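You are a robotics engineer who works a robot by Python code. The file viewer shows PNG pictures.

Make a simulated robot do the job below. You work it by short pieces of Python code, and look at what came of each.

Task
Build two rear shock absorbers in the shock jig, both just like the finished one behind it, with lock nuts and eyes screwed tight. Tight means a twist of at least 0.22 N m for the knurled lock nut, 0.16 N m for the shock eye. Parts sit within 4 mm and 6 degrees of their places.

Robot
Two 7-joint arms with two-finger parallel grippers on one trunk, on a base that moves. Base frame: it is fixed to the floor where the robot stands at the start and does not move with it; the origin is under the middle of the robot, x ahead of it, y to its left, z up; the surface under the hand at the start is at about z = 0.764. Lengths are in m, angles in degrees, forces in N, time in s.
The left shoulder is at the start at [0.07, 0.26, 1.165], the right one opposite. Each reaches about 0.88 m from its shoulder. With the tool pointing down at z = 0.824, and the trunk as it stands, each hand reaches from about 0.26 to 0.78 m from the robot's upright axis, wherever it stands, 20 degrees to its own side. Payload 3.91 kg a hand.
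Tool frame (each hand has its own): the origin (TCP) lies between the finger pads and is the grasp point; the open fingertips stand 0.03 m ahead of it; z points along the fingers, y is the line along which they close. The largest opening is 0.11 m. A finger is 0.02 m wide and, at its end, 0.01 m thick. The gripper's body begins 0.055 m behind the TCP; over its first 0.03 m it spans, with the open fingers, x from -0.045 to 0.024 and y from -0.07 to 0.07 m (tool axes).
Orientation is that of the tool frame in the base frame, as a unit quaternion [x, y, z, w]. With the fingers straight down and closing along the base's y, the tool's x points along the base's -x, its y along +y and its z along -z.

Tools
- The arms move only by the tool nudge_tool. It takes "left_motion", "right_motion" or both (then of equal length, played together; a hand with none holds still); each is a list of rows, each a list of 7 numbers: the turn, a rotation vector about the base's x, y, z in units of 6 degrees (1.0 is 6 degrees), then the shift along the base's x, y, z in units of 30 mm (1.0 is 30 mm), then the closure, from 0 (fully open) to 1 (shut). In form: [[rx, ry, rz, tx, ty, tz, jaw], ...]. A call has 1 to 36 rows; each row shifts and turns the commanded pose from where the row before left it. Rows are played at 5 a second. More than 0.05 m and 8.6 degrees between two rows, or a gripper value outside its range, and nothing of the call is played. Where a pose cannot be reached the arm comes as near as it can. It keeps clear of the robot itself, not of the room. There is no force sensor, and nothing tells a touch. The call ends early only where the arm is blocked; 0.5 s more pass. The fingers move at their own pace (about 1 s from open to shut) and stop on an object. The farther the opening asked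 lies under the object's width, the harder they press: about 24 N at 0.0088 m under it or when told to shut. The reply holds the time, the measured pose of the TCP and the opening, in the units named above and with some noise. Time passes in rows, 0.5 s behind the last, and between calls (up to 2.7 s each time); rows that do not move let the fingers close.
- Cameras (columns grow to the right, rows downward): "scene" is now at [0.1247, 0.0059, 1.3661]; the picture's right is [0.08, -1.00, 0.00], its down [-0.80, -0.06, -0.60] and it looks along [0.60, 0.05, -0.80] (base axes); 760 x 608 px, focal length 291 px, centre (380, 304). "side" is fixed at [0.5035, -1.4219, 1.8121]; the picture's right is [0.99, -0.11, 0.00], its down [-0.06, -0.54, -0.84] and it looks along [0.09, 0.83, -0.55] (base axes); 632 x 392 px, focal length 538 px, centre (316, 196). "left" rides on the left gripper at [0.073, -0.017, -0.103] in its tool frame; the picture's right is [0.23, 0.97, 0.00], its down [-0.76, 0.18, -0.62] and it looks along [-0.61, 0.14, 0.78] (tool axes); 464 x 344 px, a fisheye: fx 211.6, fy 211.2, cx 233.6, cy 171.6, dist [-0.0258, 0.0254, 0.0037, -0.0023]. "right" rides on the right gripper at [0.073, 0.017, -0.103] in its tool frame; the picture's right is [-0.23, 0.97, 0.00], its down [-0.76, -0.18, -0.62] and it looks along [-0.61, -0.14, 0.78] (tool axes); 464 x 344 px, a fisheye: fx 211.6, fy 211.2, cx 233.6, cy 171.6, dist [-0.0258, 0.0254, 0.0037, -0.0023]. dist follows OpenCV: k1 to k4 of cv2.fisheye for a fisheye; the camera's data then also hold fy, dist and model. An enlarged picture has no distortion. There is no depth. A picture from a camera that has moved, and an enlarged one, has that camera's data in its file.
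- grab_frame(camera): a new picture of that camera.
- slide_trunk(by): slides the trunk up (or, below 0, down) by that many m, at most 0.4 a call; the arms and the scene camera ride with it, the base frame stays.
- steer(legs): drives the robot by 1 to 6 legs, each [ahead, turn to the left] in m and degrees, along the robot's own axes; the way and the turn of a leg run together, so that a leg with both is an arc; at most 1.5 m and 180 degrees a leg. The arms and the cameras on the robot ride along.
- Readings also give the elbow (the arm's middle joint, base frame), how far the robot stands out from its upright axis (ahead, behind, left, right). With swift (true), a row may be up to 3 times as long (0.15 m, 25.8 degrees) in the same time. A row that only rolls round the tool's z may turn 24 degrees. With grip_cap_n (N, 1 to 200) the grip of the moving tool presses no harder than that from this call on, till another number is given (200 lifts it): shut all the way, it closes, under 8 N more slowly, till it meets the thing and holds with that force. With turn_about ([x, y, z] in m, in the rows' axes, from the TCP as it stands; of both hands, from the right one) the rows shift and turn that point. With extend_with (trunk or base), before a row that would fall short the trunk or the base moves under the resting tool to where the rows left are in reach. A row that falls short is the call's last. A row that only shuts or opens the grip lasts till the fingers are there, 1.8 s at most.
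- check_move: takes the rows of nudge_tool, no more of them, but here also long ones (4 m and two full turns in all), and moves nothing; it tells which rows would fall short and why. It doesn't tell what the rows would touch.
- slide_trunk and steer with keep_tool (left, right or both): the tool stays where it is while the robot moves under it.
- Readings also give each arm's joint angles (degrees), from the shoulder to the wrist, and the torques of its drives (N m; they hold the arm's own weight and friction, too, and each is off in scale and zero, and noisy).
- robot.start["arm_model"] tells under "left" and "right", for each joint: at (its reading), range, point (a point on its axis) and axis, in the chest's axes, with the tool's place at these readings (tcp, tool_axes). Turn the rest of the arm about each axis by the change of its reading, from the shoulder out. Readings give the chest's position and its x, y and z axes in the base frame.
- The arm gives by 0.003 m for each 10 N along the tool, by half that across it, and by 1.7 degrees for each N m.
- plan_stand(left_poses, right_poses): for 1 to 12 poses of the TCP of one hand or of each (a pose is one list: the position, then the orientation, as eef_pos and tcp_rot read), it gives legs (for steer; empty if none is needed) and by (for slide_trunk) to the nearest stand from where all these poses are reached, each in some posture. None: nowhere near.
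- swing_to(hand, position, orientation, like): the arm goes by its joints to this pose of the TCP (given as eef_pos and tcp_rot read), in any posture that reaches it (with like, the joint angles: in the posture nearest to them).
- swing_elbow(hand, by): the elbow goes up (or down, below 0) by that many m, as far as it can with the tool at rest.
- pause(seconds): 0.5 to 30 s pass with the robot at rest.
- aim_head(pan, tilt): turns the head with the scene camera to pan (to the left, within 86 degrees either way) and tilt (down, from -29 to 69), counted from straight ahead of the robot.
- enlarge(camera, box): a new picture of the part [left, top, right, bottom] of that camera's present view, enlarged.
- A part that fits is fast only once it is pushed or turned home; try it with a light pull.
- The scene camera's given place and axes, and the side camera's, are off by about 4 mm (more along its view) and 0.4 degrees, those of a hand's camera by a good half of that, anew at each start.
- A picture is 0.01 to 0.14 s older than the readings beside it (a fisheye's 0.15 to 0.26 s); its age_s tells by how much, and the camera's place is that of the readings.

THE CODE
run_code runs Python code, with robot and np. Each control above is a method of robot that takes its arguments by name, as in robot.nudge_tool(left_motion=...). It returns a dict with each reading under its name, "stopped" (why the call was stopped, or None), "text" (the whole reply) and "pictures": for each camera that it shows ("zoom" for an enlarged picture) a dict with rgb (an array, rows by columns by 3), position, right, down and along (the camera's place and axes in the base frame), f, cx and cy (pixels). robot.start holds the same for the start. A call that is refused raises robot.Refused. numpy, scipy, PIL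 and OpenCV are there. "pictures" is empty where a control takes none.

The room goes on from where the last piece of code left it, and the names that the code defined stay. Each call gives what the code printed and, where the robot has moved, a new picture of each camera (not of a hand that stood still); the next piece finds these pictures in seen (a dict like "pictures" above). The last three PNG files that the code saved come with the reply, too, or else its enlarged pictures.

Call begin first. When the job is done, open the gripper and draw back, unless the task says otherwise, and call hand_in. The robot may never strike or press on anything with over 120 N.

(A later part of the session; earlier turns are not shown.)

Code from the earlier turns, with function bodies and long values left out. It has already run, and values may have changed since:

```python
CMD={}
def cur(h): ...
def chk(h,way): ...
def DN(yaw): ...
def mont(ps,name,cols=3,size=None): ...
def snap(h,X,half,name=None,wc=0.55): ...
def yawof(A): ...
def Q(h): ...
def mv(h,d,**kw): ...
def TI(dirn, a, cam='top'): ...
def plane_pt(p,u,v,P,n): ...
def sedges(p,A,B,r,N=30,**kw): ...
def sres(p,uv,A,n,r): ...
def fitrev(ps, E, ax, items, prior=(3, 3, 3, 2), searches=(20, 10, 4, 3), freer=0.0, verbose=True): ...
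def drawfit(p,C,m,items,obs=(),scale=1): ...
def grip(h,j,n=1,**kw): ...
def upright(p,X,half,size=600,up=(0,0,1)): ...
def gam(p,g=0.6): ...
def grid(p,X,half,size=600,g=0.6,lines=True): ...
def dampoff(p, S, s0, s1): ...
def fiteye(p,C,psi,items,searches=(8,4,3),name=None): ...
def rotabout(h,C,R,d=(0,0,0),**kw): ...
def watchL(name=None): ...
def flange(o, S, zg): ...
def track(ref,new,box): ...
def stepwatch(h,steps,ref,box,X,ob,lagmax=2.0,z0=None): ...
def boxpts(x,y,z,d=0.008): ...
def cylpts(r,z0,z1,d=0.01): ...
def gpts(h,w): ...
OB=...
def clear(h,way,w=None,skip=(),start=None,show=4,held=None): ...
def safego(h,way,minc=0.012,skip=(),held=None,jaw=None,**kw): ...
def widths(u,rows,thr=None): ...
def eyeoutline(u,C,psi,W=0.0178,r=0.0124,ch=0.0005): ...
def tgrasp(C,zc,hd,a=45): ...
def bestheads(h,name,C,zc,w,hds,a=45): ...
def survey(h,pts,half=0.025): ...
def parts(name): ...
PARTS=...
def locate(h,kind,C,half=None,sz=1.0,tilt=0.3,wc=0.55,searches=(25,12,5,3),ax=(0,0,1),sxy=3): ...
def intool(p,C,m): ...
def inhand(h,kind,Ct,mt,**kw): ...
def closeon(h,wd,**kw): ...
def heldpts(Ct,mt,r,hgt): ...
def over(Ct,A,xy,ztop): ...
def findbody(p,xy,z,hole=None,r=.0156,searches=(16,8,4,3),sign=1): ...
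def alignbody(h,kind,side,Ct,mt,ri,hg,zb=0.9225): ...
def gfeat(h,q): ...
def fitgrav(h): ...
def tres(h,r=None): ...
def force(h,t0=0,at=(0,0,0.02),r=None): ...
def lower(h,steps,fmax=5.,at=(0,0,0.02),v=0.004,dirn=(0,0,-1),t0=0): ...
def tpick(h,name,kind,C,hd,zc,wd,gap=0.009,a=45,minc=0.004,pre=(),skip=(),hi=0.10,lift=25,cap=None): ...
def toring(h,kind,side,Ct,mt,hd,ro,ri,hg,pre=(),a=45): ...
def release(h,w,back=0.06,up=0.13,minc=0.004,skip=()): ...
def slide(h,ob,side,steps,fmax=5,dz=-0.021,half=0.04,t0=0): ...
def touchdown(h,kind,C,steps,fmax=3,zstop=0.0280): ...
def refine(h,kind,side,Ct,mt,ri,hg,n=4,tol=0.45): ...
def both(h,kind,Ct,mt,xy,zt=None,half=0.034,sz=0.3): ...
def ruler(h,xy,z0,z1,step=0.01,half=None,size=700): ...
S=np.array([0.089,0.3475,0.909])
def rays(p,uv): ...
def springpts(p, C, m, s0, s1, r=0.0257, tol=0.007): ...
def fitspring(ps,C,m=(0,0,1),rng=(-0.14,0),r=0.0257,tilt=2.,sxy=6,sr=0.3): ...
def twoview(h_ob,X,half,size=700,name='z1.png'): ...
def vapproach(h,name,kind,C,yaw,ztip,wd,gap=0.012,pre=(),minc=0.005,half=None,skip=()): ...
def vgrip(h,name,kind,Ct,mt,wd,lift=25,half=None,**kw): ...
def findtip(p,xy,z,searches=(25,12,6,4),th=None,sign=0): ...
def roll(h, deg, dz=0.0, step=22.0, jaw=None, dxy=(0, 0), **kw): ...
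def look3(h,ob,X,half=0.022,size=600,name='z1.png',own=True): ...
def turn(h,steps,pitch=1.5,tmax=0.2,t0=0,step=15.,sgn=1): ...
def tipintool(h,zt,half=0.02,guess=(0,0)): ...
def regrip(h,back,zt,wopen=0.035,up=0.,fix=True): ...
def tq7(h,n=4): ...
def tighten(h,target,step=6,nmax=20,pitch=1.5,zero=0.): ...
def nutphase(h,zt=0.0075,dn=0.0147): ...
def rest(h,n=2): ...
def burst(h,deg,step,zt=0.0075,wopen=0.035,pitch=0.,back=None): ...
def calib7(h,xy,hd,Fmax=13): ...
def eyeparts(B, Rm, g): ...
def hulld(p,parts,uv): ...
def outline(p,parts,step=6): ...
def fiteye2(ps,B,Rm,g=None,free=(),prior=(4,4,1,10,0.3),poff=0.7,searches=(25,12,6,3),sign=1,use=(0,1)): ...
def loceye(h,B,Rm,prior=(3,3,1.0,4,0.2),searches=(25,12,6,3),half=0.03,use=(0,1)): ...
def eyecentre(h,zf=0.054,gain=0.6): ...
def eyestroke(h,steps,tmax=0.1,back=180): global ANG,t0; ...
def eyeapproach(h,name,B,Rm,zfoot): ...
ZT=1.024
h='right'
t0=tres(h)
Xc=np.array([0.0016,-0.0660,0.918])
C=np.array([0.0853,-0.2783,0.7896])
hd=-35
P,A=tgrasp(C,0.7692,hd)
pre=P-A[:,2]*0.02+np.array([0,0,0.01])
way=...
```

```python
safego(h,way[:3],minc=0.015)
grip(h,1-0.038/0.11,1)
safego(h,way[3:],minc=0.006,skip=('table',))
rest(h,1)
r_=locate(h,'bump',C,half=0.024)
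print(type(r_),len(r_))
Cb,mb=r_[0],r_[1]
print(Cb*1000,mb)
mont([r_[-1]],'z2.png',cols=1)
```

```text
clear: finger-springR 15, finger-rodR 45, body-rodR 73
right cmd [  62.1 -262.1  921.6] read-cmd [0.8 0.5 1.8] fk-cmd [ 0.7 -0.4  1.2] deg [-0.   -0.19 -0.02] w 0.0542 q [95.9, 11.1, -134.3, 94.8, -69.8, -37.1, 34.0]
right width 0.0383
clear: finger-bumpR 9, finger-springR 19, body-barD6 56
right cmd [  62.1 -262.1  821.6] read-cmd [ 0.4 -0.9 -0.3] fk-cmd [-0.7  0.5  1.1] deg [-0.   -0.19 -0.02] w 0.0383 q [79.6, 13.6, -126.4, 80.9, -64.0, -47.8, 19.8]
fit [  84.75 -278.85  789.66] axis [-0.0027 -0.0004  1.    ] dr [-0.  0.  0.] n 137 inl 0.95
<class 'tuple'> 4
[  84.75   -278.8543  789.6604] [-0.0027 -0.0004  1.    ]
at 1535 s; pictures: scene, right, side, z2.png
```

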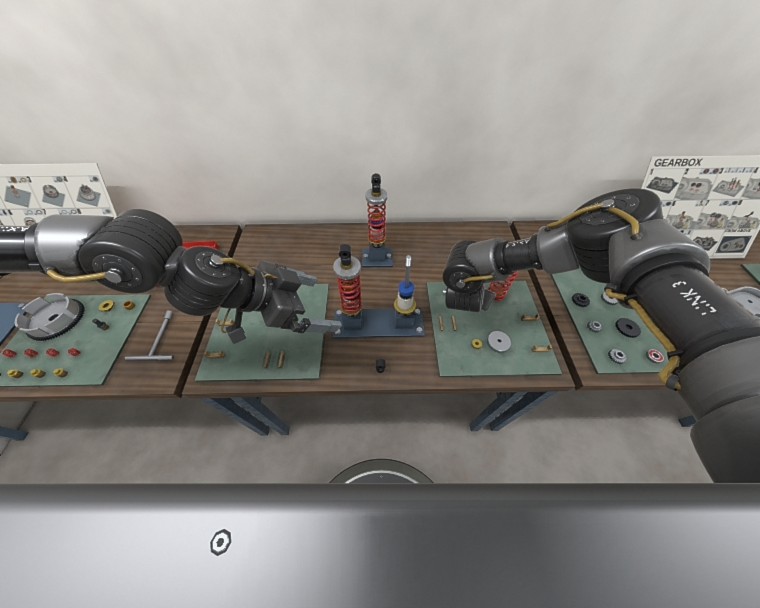

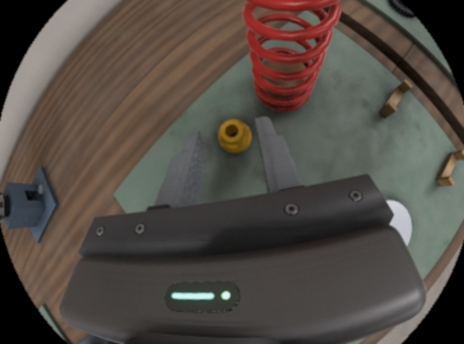

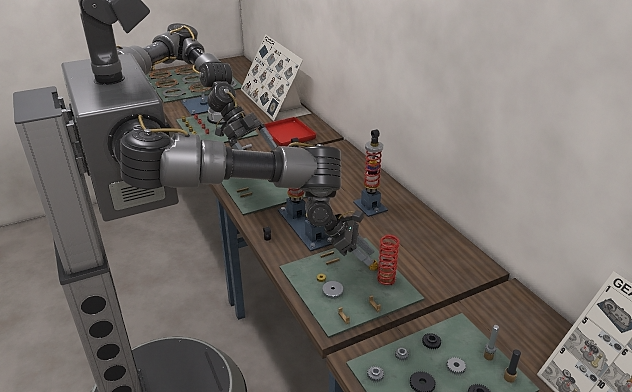

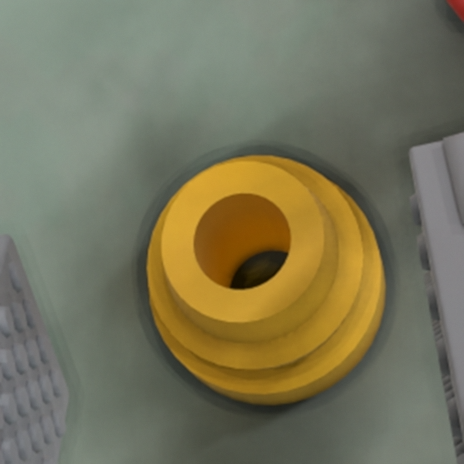

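```python
print(type(r_[2]),type(r_[3]))
P,A=tgrasp(Cb,0.7692,hd)
safego(h,[(P+np.array([0,0,0.008]),A),(P,A)],minc=0.003,skip=('table','bumpR'),v=0.01)
rest(h,1)
r_=locate(h,'bump',Cb,half=0.024)
Cb2=r_[0]
Pn,An=cur(h)[0],cur(h)[1]
print('in tool',(An.T@(Cb2-Pn))*1000)
mont([r_[2] if not isinstance(r_[2],dict) else r_[3]],'z2.png',cols=1)
```

```text
<class 'numpy.ndarray'> <class 'dict'>
clear: finger-springR 7, body-barD6 33, body-barD5 35
right cmd [  73.2 -270.7  797.5] read-cmd [1.1 0.6 0.9] fk-cmd [ 1.  -0.5  0.2] deg [-0.06 -0.16 -0.17] w 0.0383 q [75.7, 14.5, -124.9, 74.6, -57.2, -48.6, 10.8]
fit [  84.84 -278.32  789.9 ] axis [-0.0028 -0.0007  1.    ] dr [0. 0. 0.] n 136 inl 0.99
in tool [ 3.3417  0.5988 15.6991]
at 1536 s; pictures: scene, right, side, z2.png
```

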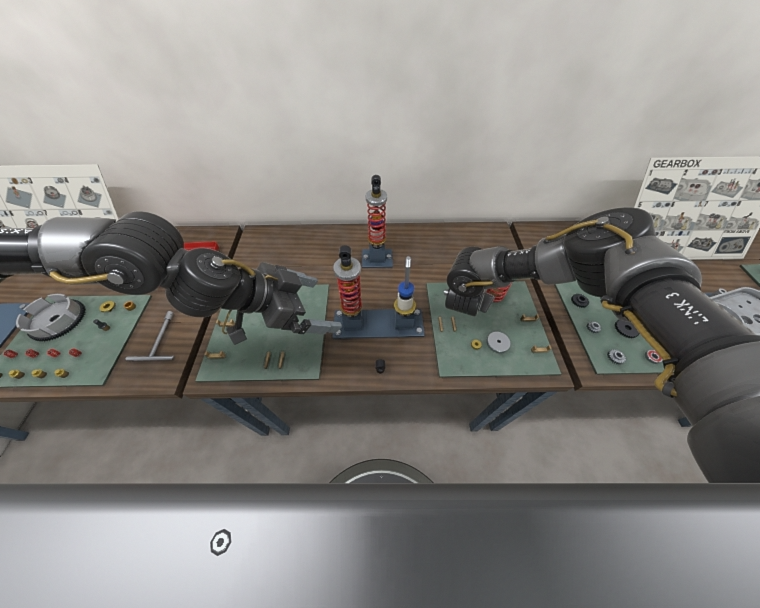

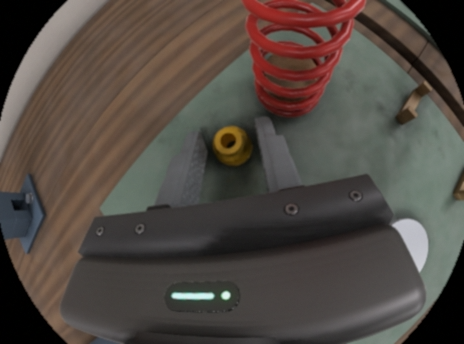

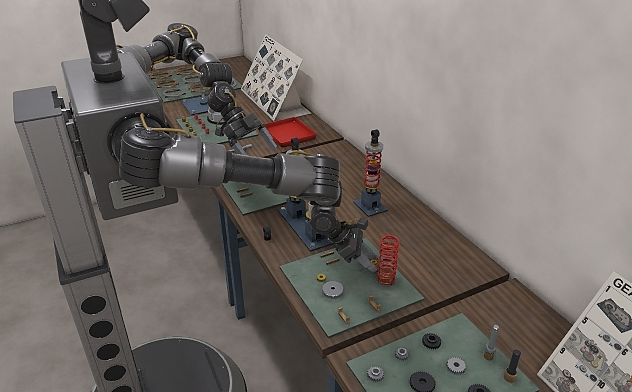

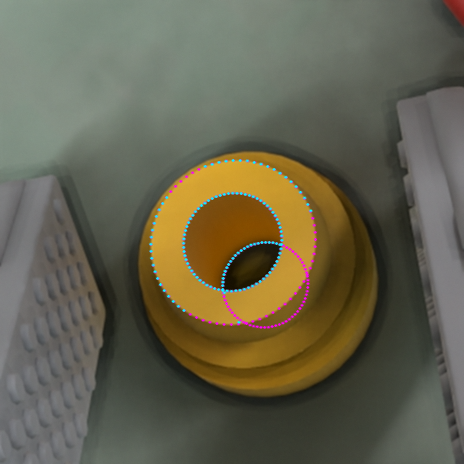

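```python
Ct=An.T@(Cb2-Pn); mt=An.T@np.array([0,0,1.0]); Ct[1]=0
closeon(h,0.028)
mv(h,(-5,3,25)); rest(h,1)
r_=inhand(h,'bump',Ct,mt,half=0.022)
print([type(x) for x in r_])
Ct,mt=r_[0],r_[1]
print(Ct*1000,mt, CMD[h][1]@mt)
mont([x for x in r_[2:] if isinstance(x,np.ndarray) and x.ndim==3],'z2.png',cols=1)
```

```text
right width 0.0326
right width 0.0266
right cmd [  68.2 -267.7  822.5] read-cmd [-0.4  0.9  3.1] fk-cmd [-0.   0.4  1. ] deg [ 0.06 -0.04 -0.26] w 0.0266 q [77.8, 15.7, -122.2, 79.7, -63.7, -49.8, 15.1]
fit [  78.99 -275.14  816.22] axis [-0.0004  0.0032  1.    ] dr [0. 0. 0.] n 142 inl 0.99
in hand [ 4.08  0.05 15.19] tilt from vertical [-0.03  0.18]
[<class 'numpy.ndarray'>, <class 'numpy.ndarray'>, <class 'numpy.ndarray'>]
[ 4.0757  0.0499 15.1861] [ 0.7068 -0.0042 -0.7074] [0.0019 0.0038 1.    ]
at 1540 s; pictures: scene, right, side, z2.png
```

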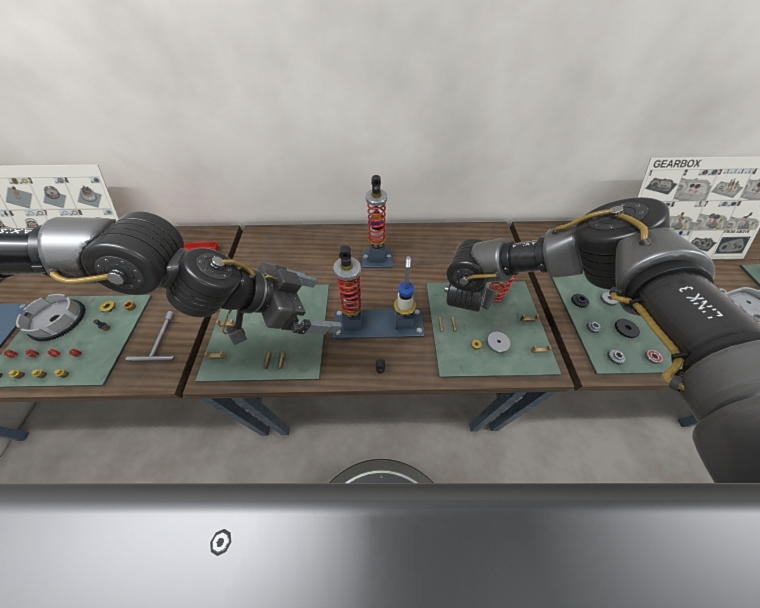

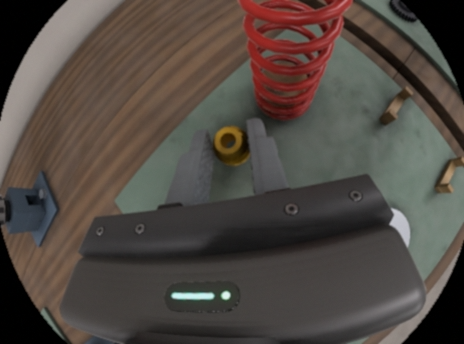

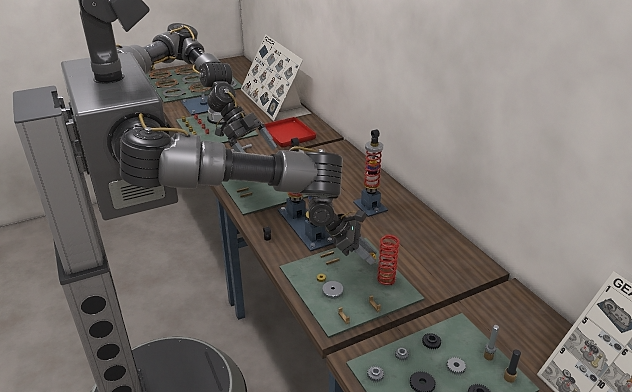

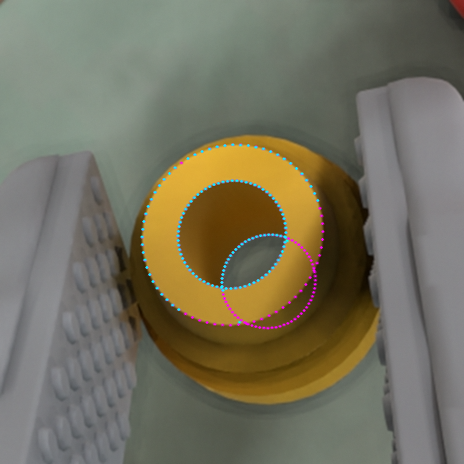

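```python
H=heldpts(Ct,mt,0.014,0.022)
hd2=55; A2=TI(hd2,45)
u=np.array([np.cos(np.radians(hd2)),np.sin(np.radians(hd2))])
tipxy=np.array([0.0012,-0.0645])
Pb=over(Ct,A2,tipxy-0.03*u,ZT+0.03)
if isinstance(Pb,tuple): Pb=Pb[0]
print(Pb)
way=[(CMD[h][0]+np.array([-0.02,0.012,0.04]),A),(np.array([0.03,-0.245,1.0]),A),(np.array([0.0,-0.19,1.08]),TI(20,45)),(Pb+np.array([0,0,0.015]),A2),(Pb,A2)]
print(chk(h,way))
safego(h,way,minc=0.006,held=H,skip=('bumpR','table'))
rest(h,1)
Cf,m,t,p,im=both(h,'bump',Ct,mt,tipxy)
print((t-Cf)*1000,m)
mont([im],'z2.png',cols=1)
```

```text
[-0.0239 -0.1002  1.0619]
every row is in reach
clear: held-rodR 10, finger-springR 15, finger-rodR 23
right cmd [ -23.9 -100.2 1061.9] read-cmd [-1.5 -1.9  1.3] fk-cmd [-0.1  0.   0.2] deg [-0.13 -0.2  -0.08] w 0.0266 q [101.7, 38.5, -111.5, 122.1, -31.4, -18.0, -70.8]
fit [ -16.68  -90.07 1054.47] axis [-0.0061  0.0027  1.    ] dr [-0.  0.  0.] n 135 inl 0.93
tip [   1.1   -61.83 1024.  ] res 0.04 n 68
[ 17.7783  28.2361 -30.4697] [-0.0061  0.0027  1.    ]
at 1546 s; pictures: scene, right, side, z2.png
```

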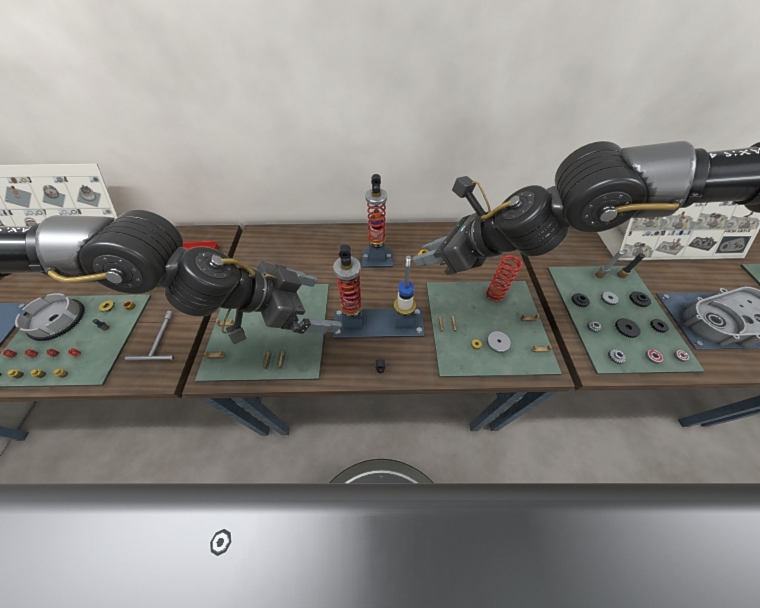

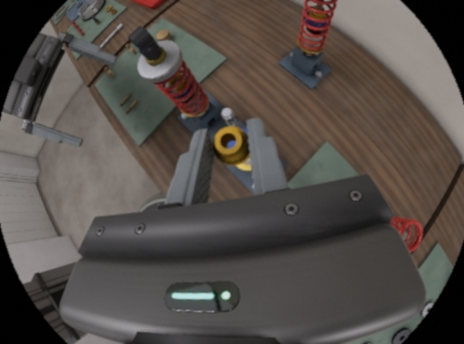

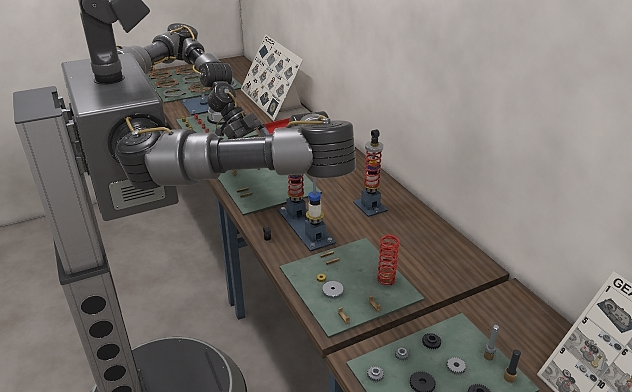

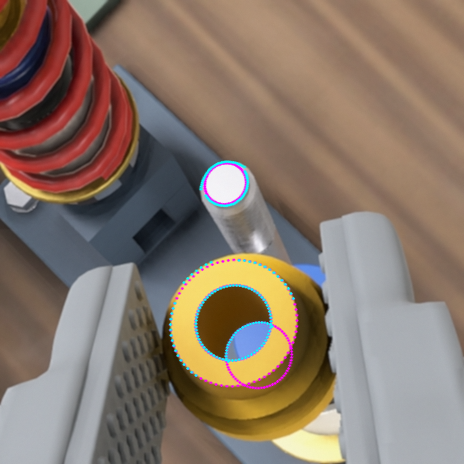

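```python
d=(t-Cf)*1000
mv(h,(d[0],d[1]-0.5,0)); mv(h,(0,0,-6)); rest(h,1)
Xt=np.array([0.0015,-0.0644,1.026])
p=snap(h,Xt+np.array([0,0,0.012]),0.018)
im1=grid(p,Xt+np.array([0,0,0.012]),0.018,lines=False)
im2=twoview('left',Xt,0.025)
mont([im1],'z2.png',cols=1)
```

```text
right cmd [  -6.2  -72.6 1062. ] read-cmd [-1.3 -0.4  1.2] fk-cmd [ 0.2 -0.1  0.8] deg [-0.09 -0.13 -0.22] w 0.0266 q [101.0, 33.6, -110.3, 117.5, -31.9, -17.4, -69.3]
right cmd [  -6.2  -72.6 1056. ] read-cmd [-1.1 -1.   0.5] fk-cmd [ 1.2 -0.4  1.5] deg [-0.12 -0.03 -0.19] w 0.0266 q [100.2, 33.6, -110.4, 117.2, -31.4, -17.9, -70.1]
right dir [-0.854 -0.52   0.   ] elev 2.4; right dir [-0.153 -0.988  0.   ] elev 45.6; px/mm 14.0
at 1549 s; pictures: scene, right, side, z1.png, z2.png
```

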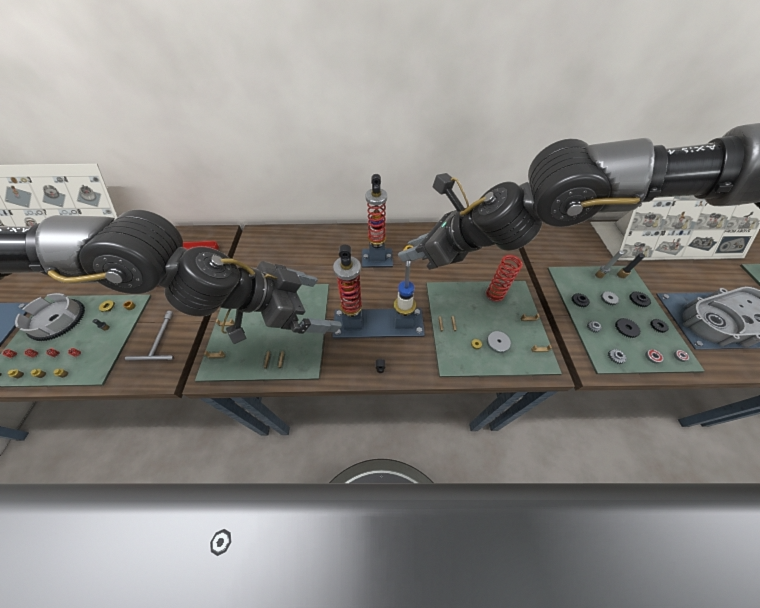

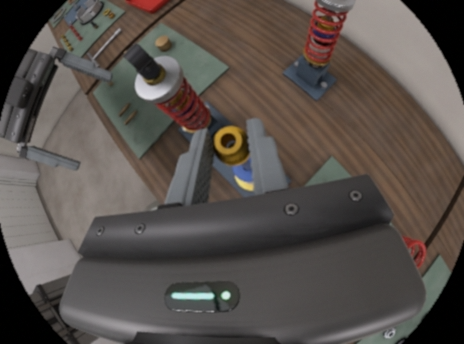

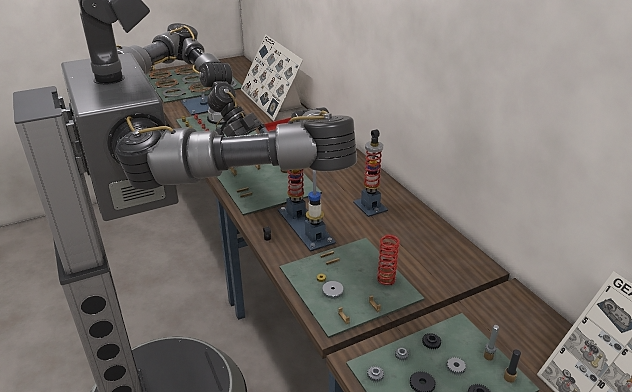

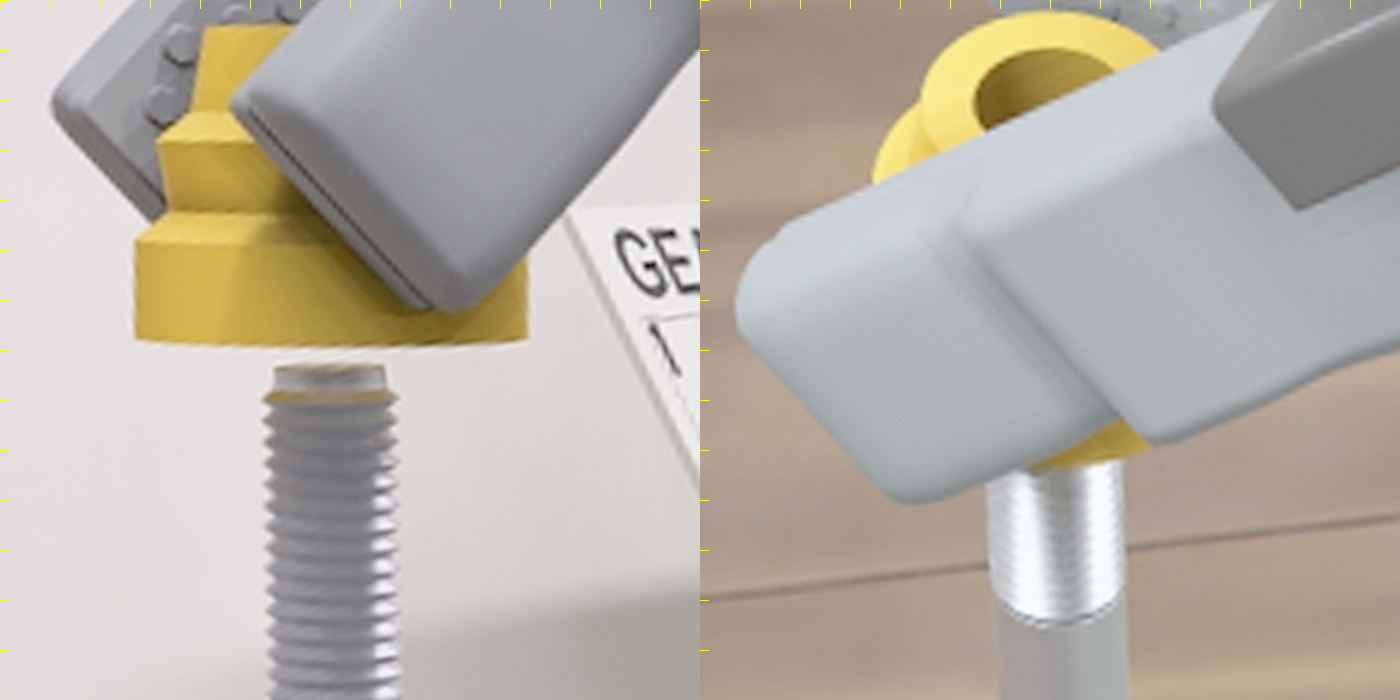

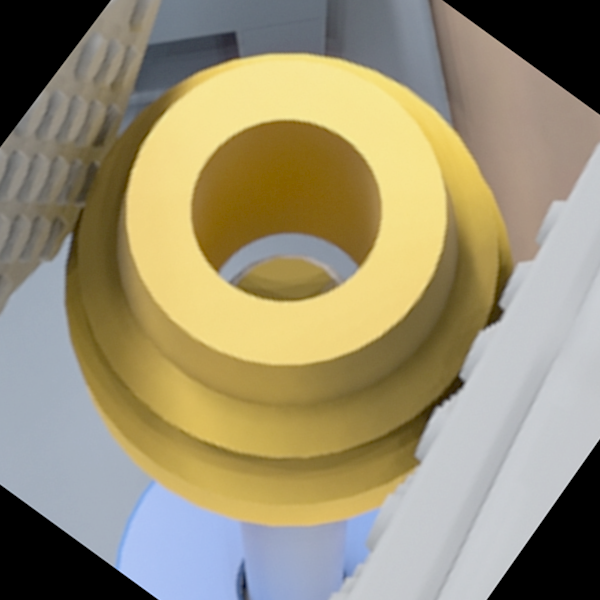

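```python
t0=tres(h)
lower(h,[2,1,1,2,3,5,10,20,20,20,10,4,2,1.5,1,1,1,1],fmax=5,t0=t0,dirn=(0,-0.008,-1))
Xc=np.array([0.0016,-0.0660,0.932])
im2=twoview('left',Xc,0.03)
print(CMD[h][0])
```

```text
z 1054.0 F [-2.4 -2.2  2.4] dz_fk 1.9
z 1053.0 F [-0.9 -0.8  0.7] dz_fk 2.5
z 1052.0 F [-1.4 -1.2  1.5] dz_fk 1.4
z 1050.0 F [-2.8 -2.6  2.8] dz_fk 1.5
z 1047.0 F [-0.8  0.4 -0.4] dz_fk 1.0
z 1042.0 F [-0.6 -0.7  0.4] dz_fk 1.5
z 1032.0 F [ 0.3  0.1 -1.1] dz_fk -1.1
z 1012.0 F [-2.8 -5.1  4.2] dz_fk 0.8
z 992.0 F [-0.7 -2.8  1.5] dz_fk -0.2
z 972.0 F [-1.2 -3.2  2.9] dz_fk 0.9
z 962.0 F [-1.8 -4.9  4.1] dz_fk 0.8
z 958.0 F [ 1.4 -3.5  1.3] dz_fk 2.6
z 956.0 F [-2.5 -7.3  5.8] dz_fk 2.4
right dir [-0.854 -0.521  0.   ] elev 17.5; right dir [-0.154 -0.988  0.   ] elev 51.5; px/mm 11.666666666666668
[-0.0062 -0.0734  0.956 ]
at 1561 s; pictures: scene, right, side, z1.png
```

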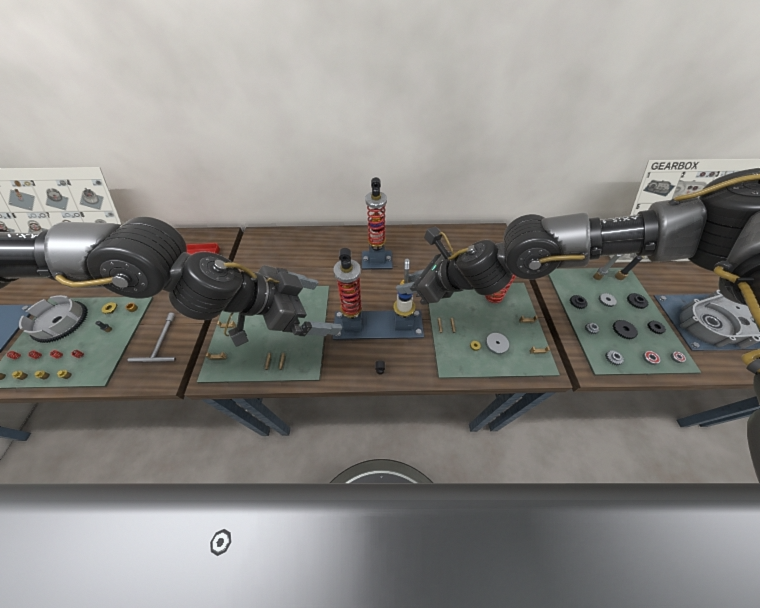

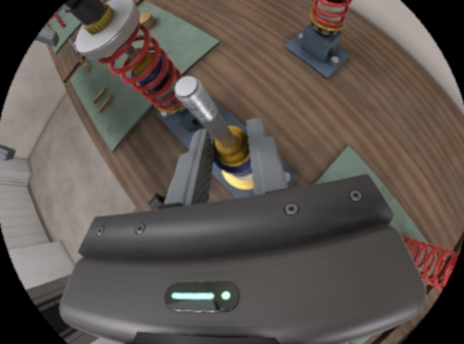

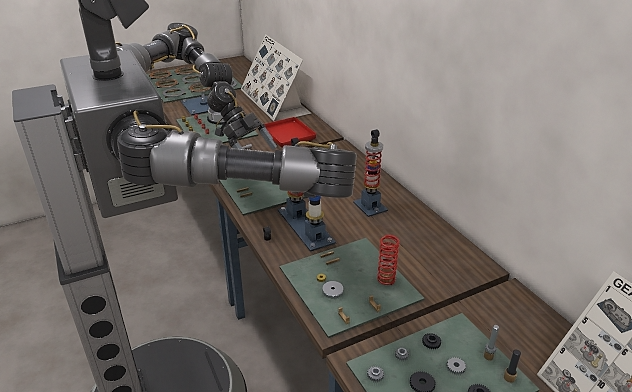

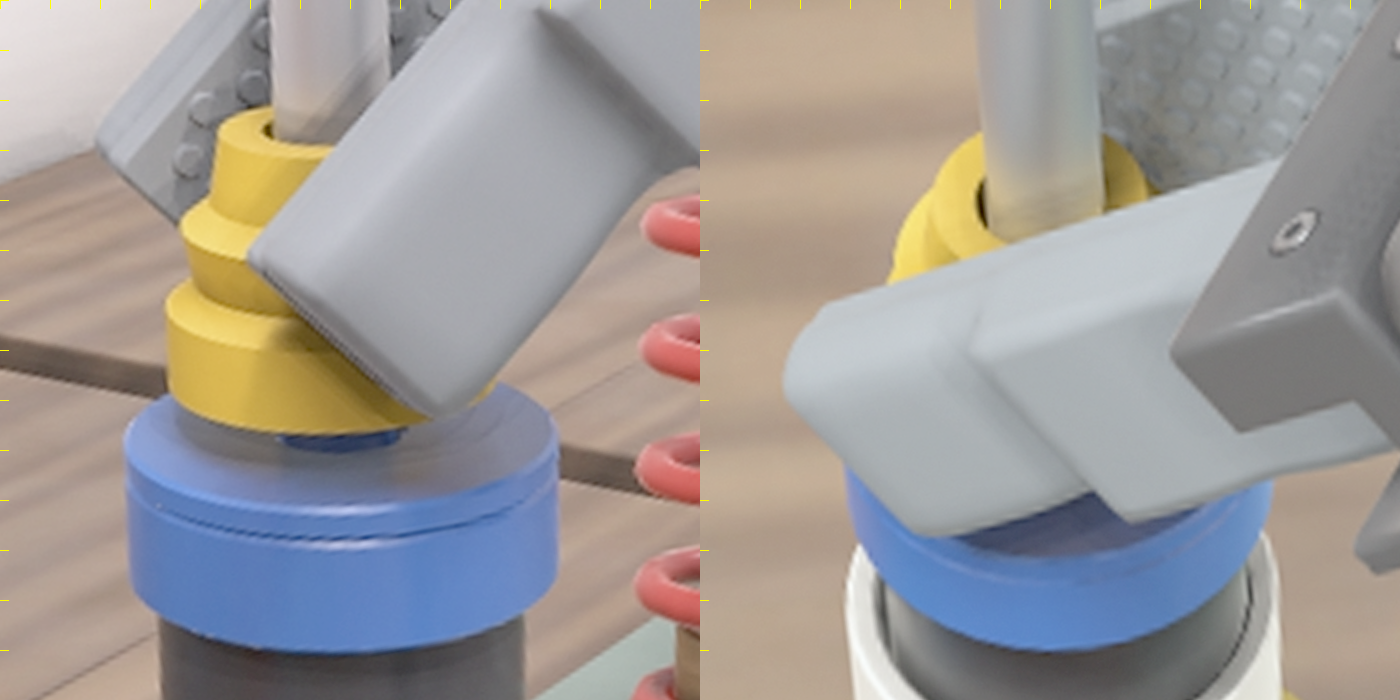

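```python
mv(h,(-0.7,-1.5,0)); rest(h,1)
t0=tres(h)
lower(h,[2,1,1,1,1,1],fmax=4,t0=t0)
im2=twoview('left',Xc,0.03)
print(CMD[h][0])
```

```text
right cmd [ -6.9 -74.9 956. ] read-cmd [-0.4  1.7  2.2] fk-cmd [-0.6  1.   1.7] deg [-0.12 -0.25 -0.36] w 0.0266 q [86.3, 32.4, -114.4, 110.4, -20.2, -23.1, -84.2]
z 954.0 F [ 1.6  1.6 -0.7] dz_fk 2.2
z 953.0 F [0.2 1.4 0.6] dz_fk 2.7
z 952.0 F [1.9 1.1 2.7] dz_fk 3.6
z 951.0 F [2.4 2.8 3.8] dz_fk 4.6
z 950.0 F [1.5 3.8 5.1] dz_fk 5.2
right dir [-0.854 -0.521  0.   ] elev 17.5; right dir [-0.156 -0.988  0.   ] elev 51.4; px/mm 11.666666666666668
[-0.0069 -0.0749  0.95  ]
at 1565 s; pictures: scene, side, z1.png
```

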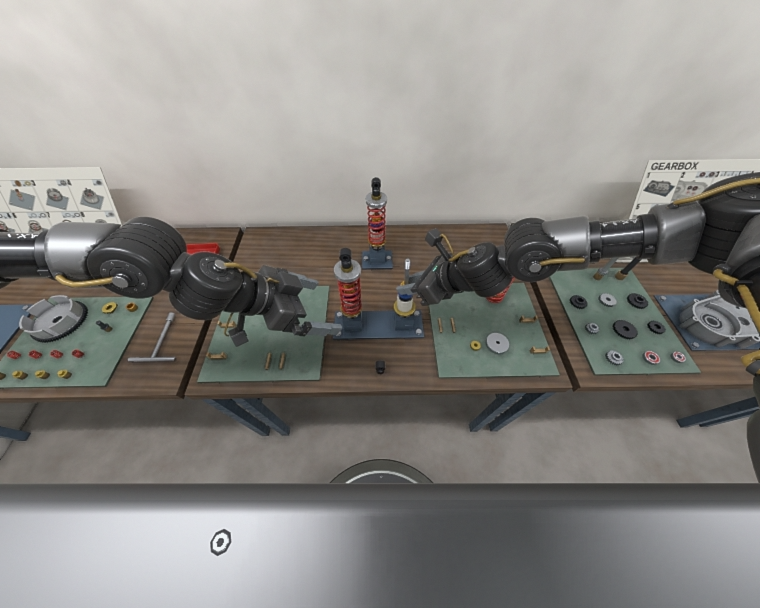

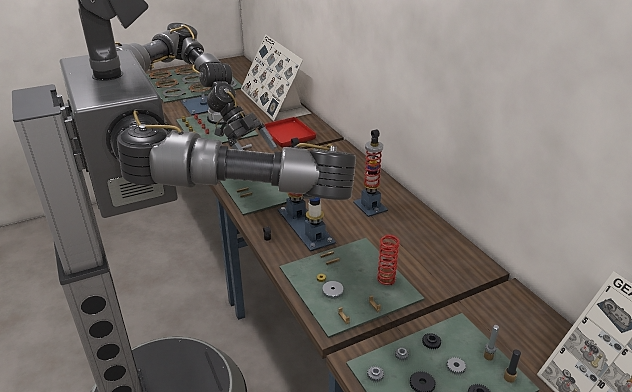

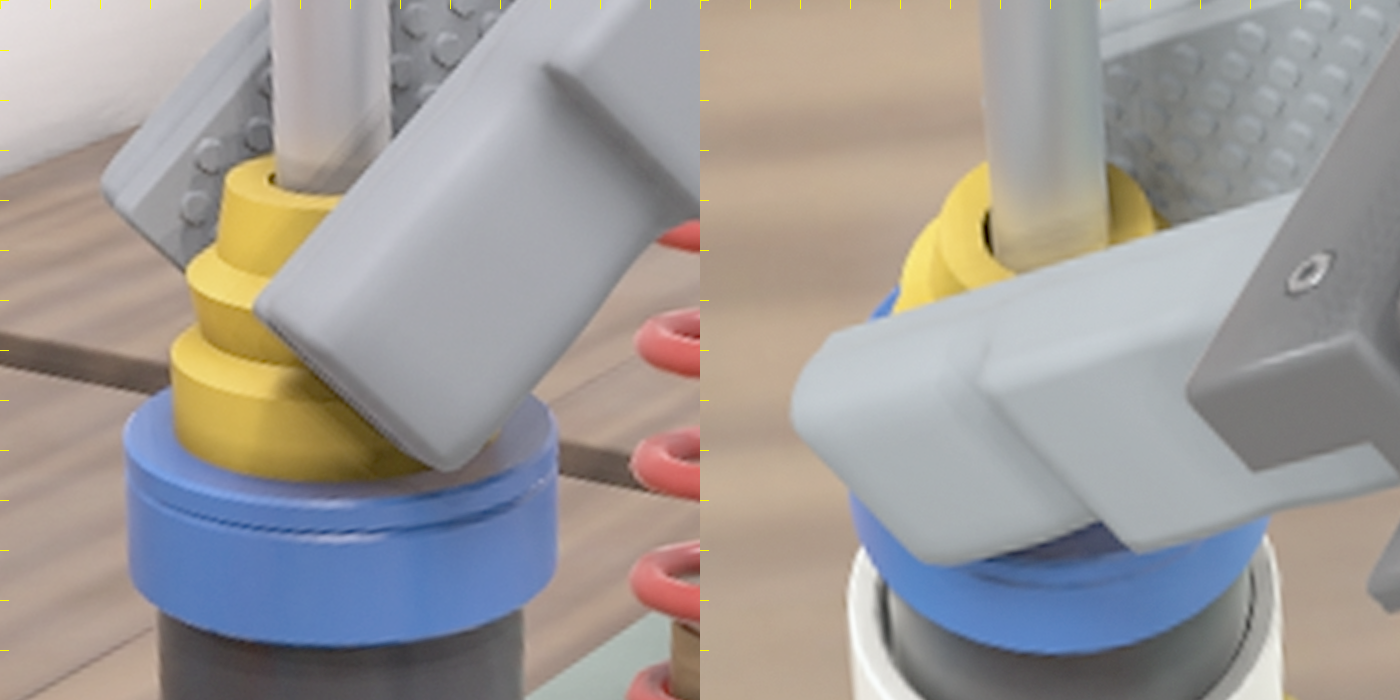

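```python
mv(h,(-0.7,-1.2,2.0)); rest(h,1)
release(h,0.05,up=0.04)
OB['bumpR_old']=OB.pop('bumpR'); OB.pop('bumpR_old'); OB['bumpR2']=(0.0016,-0.068,0.014,0.946)
im2=twoview('left',np.array([0.0016,-0.066,0.94]),0.10)
print(CMD[h][0],Q[h])
S=np.array([0.087,-0.343,0.912])
for yaw in (0,45,90,-45,-90,135,180):
    way=[(np.array([0.02,-0.25,1.10]),TI(55,45)),(np.array([0.06,-0.33,1.05]),DN(yaw)),(np.array([S[0],S[1],0.975]),DN(yaw)),(np.array([S[0],S[1],0.897]),DN(yaw)),(np.array([S[0],S[1],1.175]),DN(yaw)),(np.array([0.0016,-0.066,1.175]),DN(yaw)),(np.array([0.0016,-0.066,0.982]),DN(yaw))]
    print(yaw,chk(h,way))
    clear(h,way[-1:],w=0.072,start=way[-2],skip=('rodR',))
```

```text
right cmd [ -7.6 -76.1 952. ] read-cmd [0.4 0.9 3.8] fk-cmd [0.2 0.8 2.9] deg [ 0.09 -0.5  -0.05] w 0.0266 q [85.7, 32.7, -114.4, 110.4, -19.4, -23.1, -85.2]
right width 0.0436
right width 0.0504
clear: finger-blueR 3, finger-bodyR 6, finger-rodR 17
NOT MOVED every row is in reach
Traceback (most recent call last):
  File "code221", line 2, in <module>
    release(h,0.05,up=0.04)
    ~~~~~~~^^^^^^^^^^^^^^^^
  File "code82", line 8, in release
    safego(h,[(P+[0,0,0.025],None),(P+[0,0,0.05]-back*A[:,2],None),(P+[0,0,0.05+up]-back*A[:,2],None)],minc=minc,v=0.02,skip=skip)
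    ~~~~~~^^^^^^^^^^^^^^^^^^^^^^^^^^^^^^^^^^^^^^^^^^^^^^^^^^^^^^^^^^^^^^^^^^^^^^^^^^^^^^^^^^^^^^^^^^^^^^^^^^^^^^^^^^^^^^^^^^^^^^^^
  File "code55", line 10, in safego
    if 'every' not in t or c<minc: print('NOT MOVED',t); raise Short()
                                                         ^^^^^^^^^^^^^
Short
at 1567 s; pictures: scene, right, side
```

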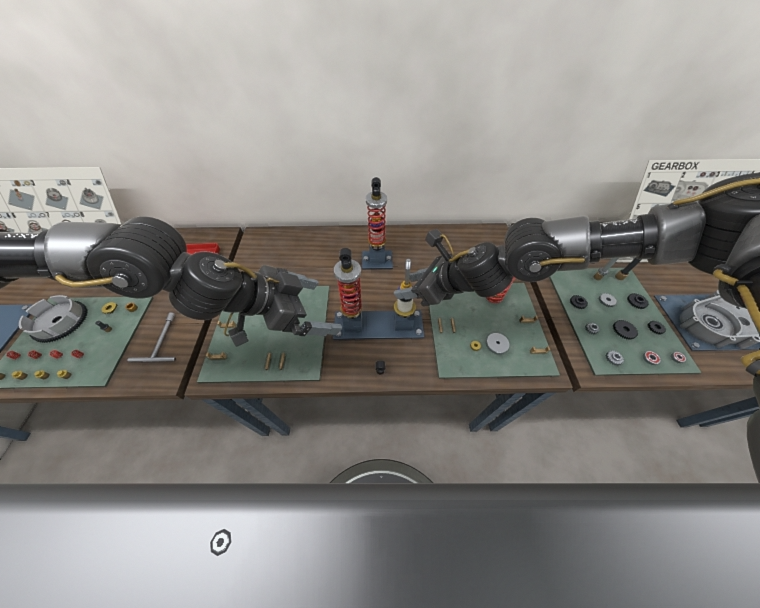

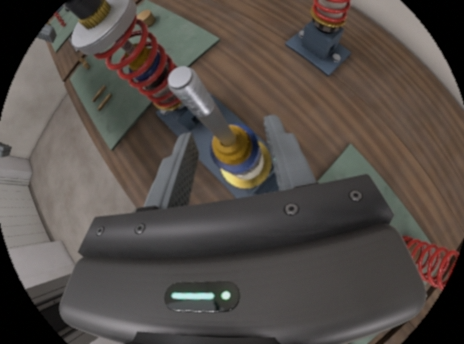

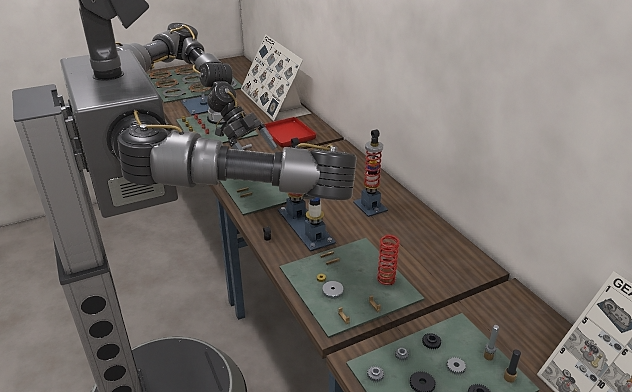

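```python
release(h,0.05,up=0.04,skip=('blueR',))
OB.pop('bumpR'); OB['bumpR2']=(0.0016,-0.068,0.014,0.946)
im2=twoview('left',np.array([0.0016,-0.066,0.94]),0.10)
print(CMD[h][0],Q[h])
S=np.array([0.087,-0.343,0.912])
for yaw in (0,45,90,-45,-90,135,180):
    way=[(np.array([0.02,-0.25,1.10]),TI(55,45)),(np.array([0.06,-0.33,1.05]),DN(yaw)),(np.array([S[0],S[1],0.975]),DN(yaw)),(np.array([S[0],S[1],0.897]),DN(yaw)),(np.array([S[0],S[1],1.175]),DN(yaw)),(np.array([0.0016,-0.066,1.175]),DN(yaw)),(np.array([0.0016,-0.066,0.982]),DN(yaw))]
    print(yaw,chk(h,way))
    clear(h,way[-1:],w=0.072,start=way[-2],skip=('rodR',))
```

```text
right width 0.0435
right width 0.0506
clear: finger-bodyR 7, finger-rodR 17, body-rodR 29
right cmd [ -31.9 -110.8 1084.4] read-cmd [-0.6  0.7  1.1] fk-cmd [-0.7  2.4  3.2] deg [ 0.2   0.02 -0.02] w 0.0506 q [105.0, 40.4, -110.5, 124.5, -33.7, -15.9, -68.1]
right dir [-0.856 -0.518  0.   ] elev 16.3; right dir [-0.156 -0.988  0.   ] elev 50.6; px/mm 3.5
Traceback (most recent call last):
  File "code222", line 4, in <module>
    print(CMD[h][0],Q[h])
                    ~^^^
TypeError: 'function' object is not subscriptable
at 1571 s; pictures: scene, right, side, z1.png
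```

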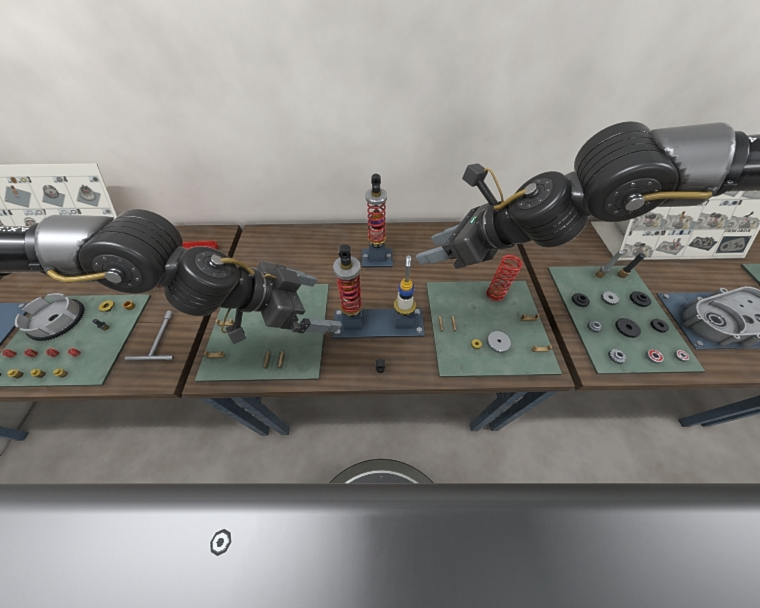

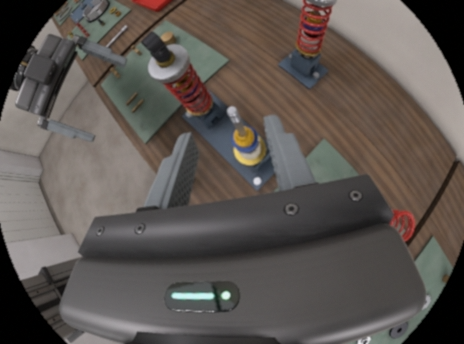

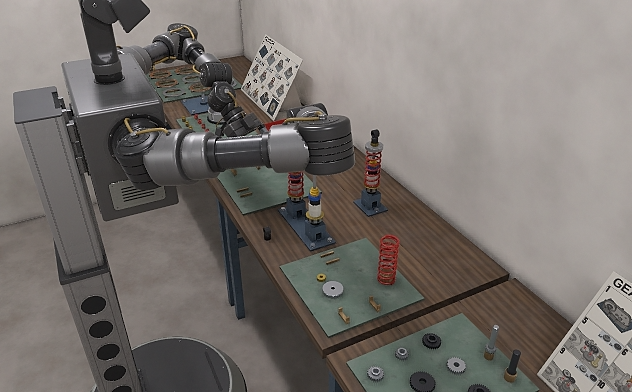

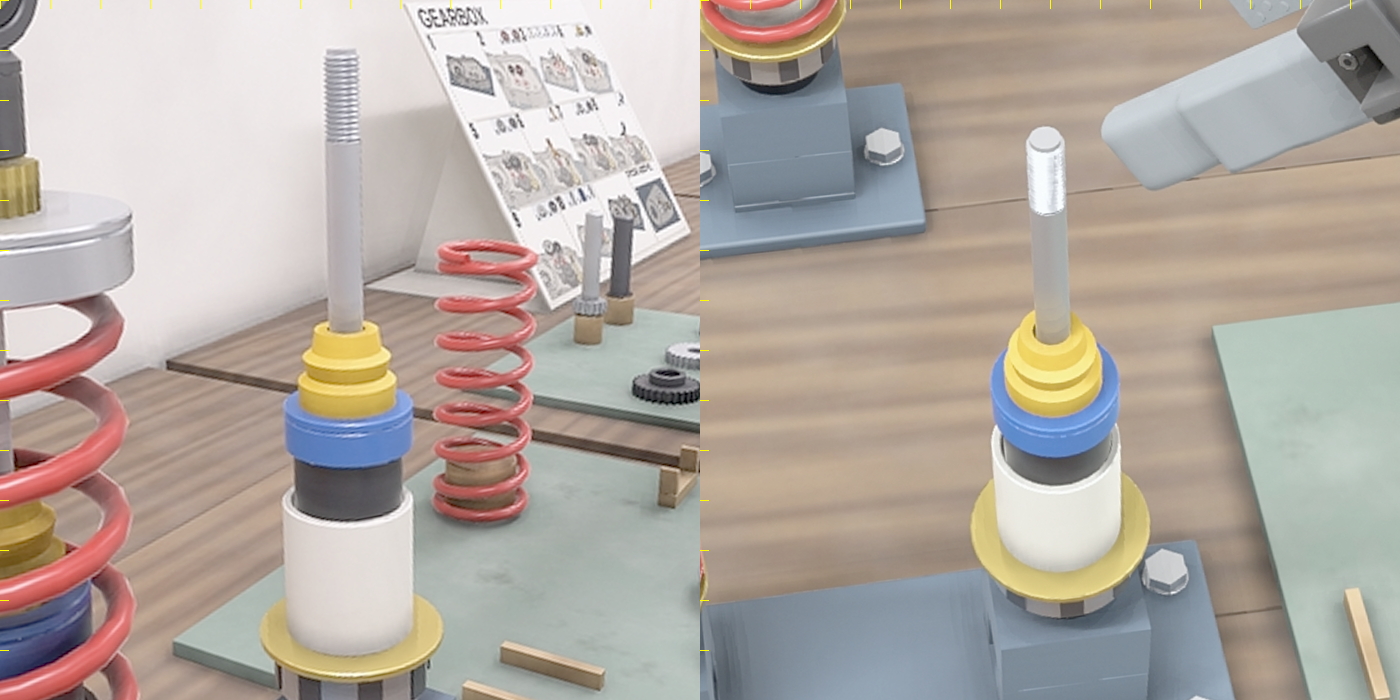

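```python
S=np.array([0.087,-0.343,0.912])
print(DN(0),yawof(TI(55,45)) if True else 0)
for yaw in (0,45,90,-45,-90,135,180):
    way=[(np.array([0.02,-0.25,1.10]),TI(55,45)),(np.array([0.06,-0.33,1.05]),DN(yaw)),(np.array([S[0],S[1],0.975]),DN(yaw)),(np.array([S[0],S[1],0.897]),DN(yaw)),(np.array([S[0],S[1],1.175]),DN(yaw)),(np.array([0.0016,-0.066,1.175]),DN(yaw)),(np.array([0.0016,-0.066,0.982]),DN(yaw))]
    print(yaw,chk(h,way), 'camdir',np.round(DN(yaw)[:2,0],2))
    clear(h,way[-1:],w=0.072,start=way[-2],skip=('rodR',))
```

```text
[[ 1.  0.  0.]
 [ 0. -1.  0.]
 [ 0.  0. -1.]] 55.0
0 every row is in reach camdir [1. 0.]
clear: finger-bumpR2 21, finger-blueR 30, finger-bodyR 34, body-eyeL 50
45 every row is in reach camdir [0.71 0.71]
clear: finger-bumpR2 21, finger-blueR 30, finger-bodyR 34, finger-slvR 59
90 every row is in reach camdir [0. 1.]
clear: finger-bumpR2 23, finger-blueR 31, finger-bodyR 35, cam-eyeL 43
-45 every row is in reach camdir [ 0.71 -0.71]
clear: finger-bumpR2 21, finger-blueR 30, finger-bodyR 34, finger-slvR 59
-90 every row is in reach camdir [ 0. -1.]
clear: finger-bumpR2 23, finger-blueR 31, finger-bodyR 35, finger-slvR 59
135 right hand would fall short: row 16, 17, 18, 19 (row 16: joint 3, 7 at its end (1 is at the shoulder); short by 0.037 m and 1.0 degrees; another posture of the arm reaches the last pose; with extend_with the robot looks for a place from which the rows are in reach) camdir [-0.71  0.71]
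clear: finger-bumpR2 21, finger-blueR 30, finger-bodyR 34, cam-eyeL 54
180 right hand would fall short: row 10, 11, 12, 13, 14, 15, 16, 17, 18, 19, 20, 21, 22, 23, 24, 25, 26 (row 10: joint 3, 7 at its end (1 is at the shoulder); short by 0.01 m and 12.0 degrees; another posture of the arm reaches the last pose; with extend_with the robot looks for a place from which the rows are in reach) camdir [-1.  0.]
clear: finger-bumpR2 21, finger-blueR 30, finger-bodyR 34, body-eyeL 50
at 1571 s; pictures: scene, side
```

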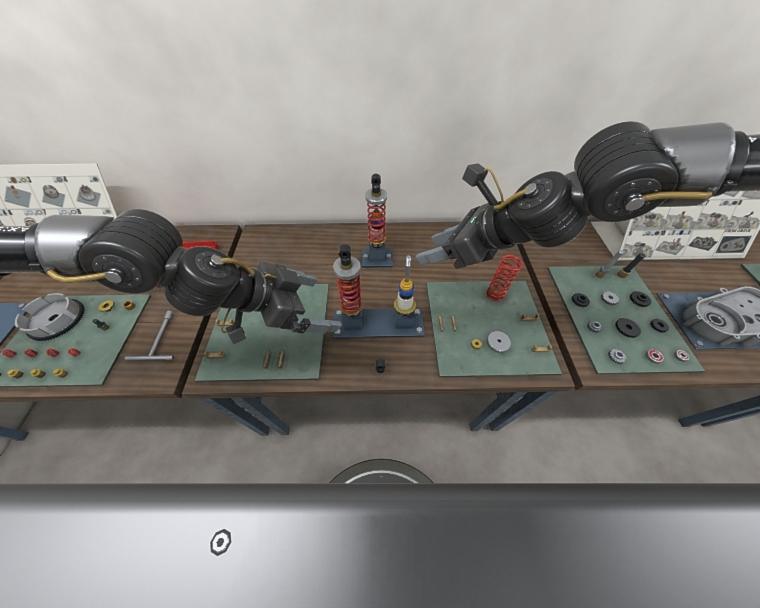

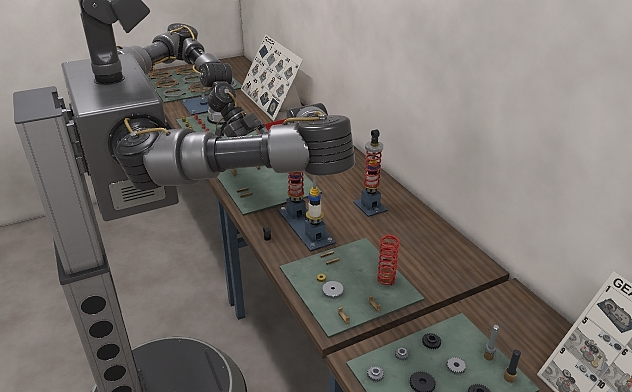

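```python
safego(h,[(np.array([0.02,-0.25,1.10]),TI(55,45)),(np.array([0.07,-0.335,1.04]),DN(45)),(np.array([S[0],S[1],0.975]),DN(45))],minc=0.012)
grip(h,1-0.066/0.11,1); rest(h,1)
p1=snap(h,S-np.array([0,0,0.04]),0.06)
roll(h,-90 if False else 0) if False else None
safego(h,[(np.array([S[0],S[1],0.975]),DN(-45))],minc=0.012); rest(h,2)
p2=snap(h,S-np.array([0,0,0.04]),0.06)
r_=fitspring([p1,p2],S,tilt=0.5,sr=1)
print([type(x) for x in r_])
print(r_[0]*1000,r_[1])
ims=[x for x in r_ if isinstance(x,list)]
if ims: mont(ims[0],'z2.png',cols=2)
```

```text
clear: finger-springR 31, finger-rodR 51, finger-bumpR2 115
right cmd [  87. -343.  975.] read-cmd [-0.9  0.8  0.7] fk-cmd [-1.6  1.8  1.5] deg [ 0.05 -0.22 -0.08] w 0.0506 q [100.2, 25.7, -125.4, 64.3, -65.3, 21.3, -95.5]
right width 0.0655
clear: finger-springR 32, body-springR 116, finger-vR1 157
right cmd [  87. -343.  975.] read-cmd [-0.5  0.9  0.8] fk-cmd [-0.3  0.1  0.8] deg [-0.06 -0.1  -0.01] w 0.0655 q [95.2, 27.1, -113.2, 60.2, -74.0, 14.2, -11.6]
spring top [  88.54 -343.79  912.  ] tilt [-0.1  -0.04] r 25.81 n 28 med 0.36
[<class 'numpy.ndarray'>, <class 'numpy.ndarray'>, <class 'list'>]
[  88.5434 -343.7874  912.    ] [-0.0018 -0.0007  1.    ]
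at 1581 s; pictures: scene, right, side, z2.png
```

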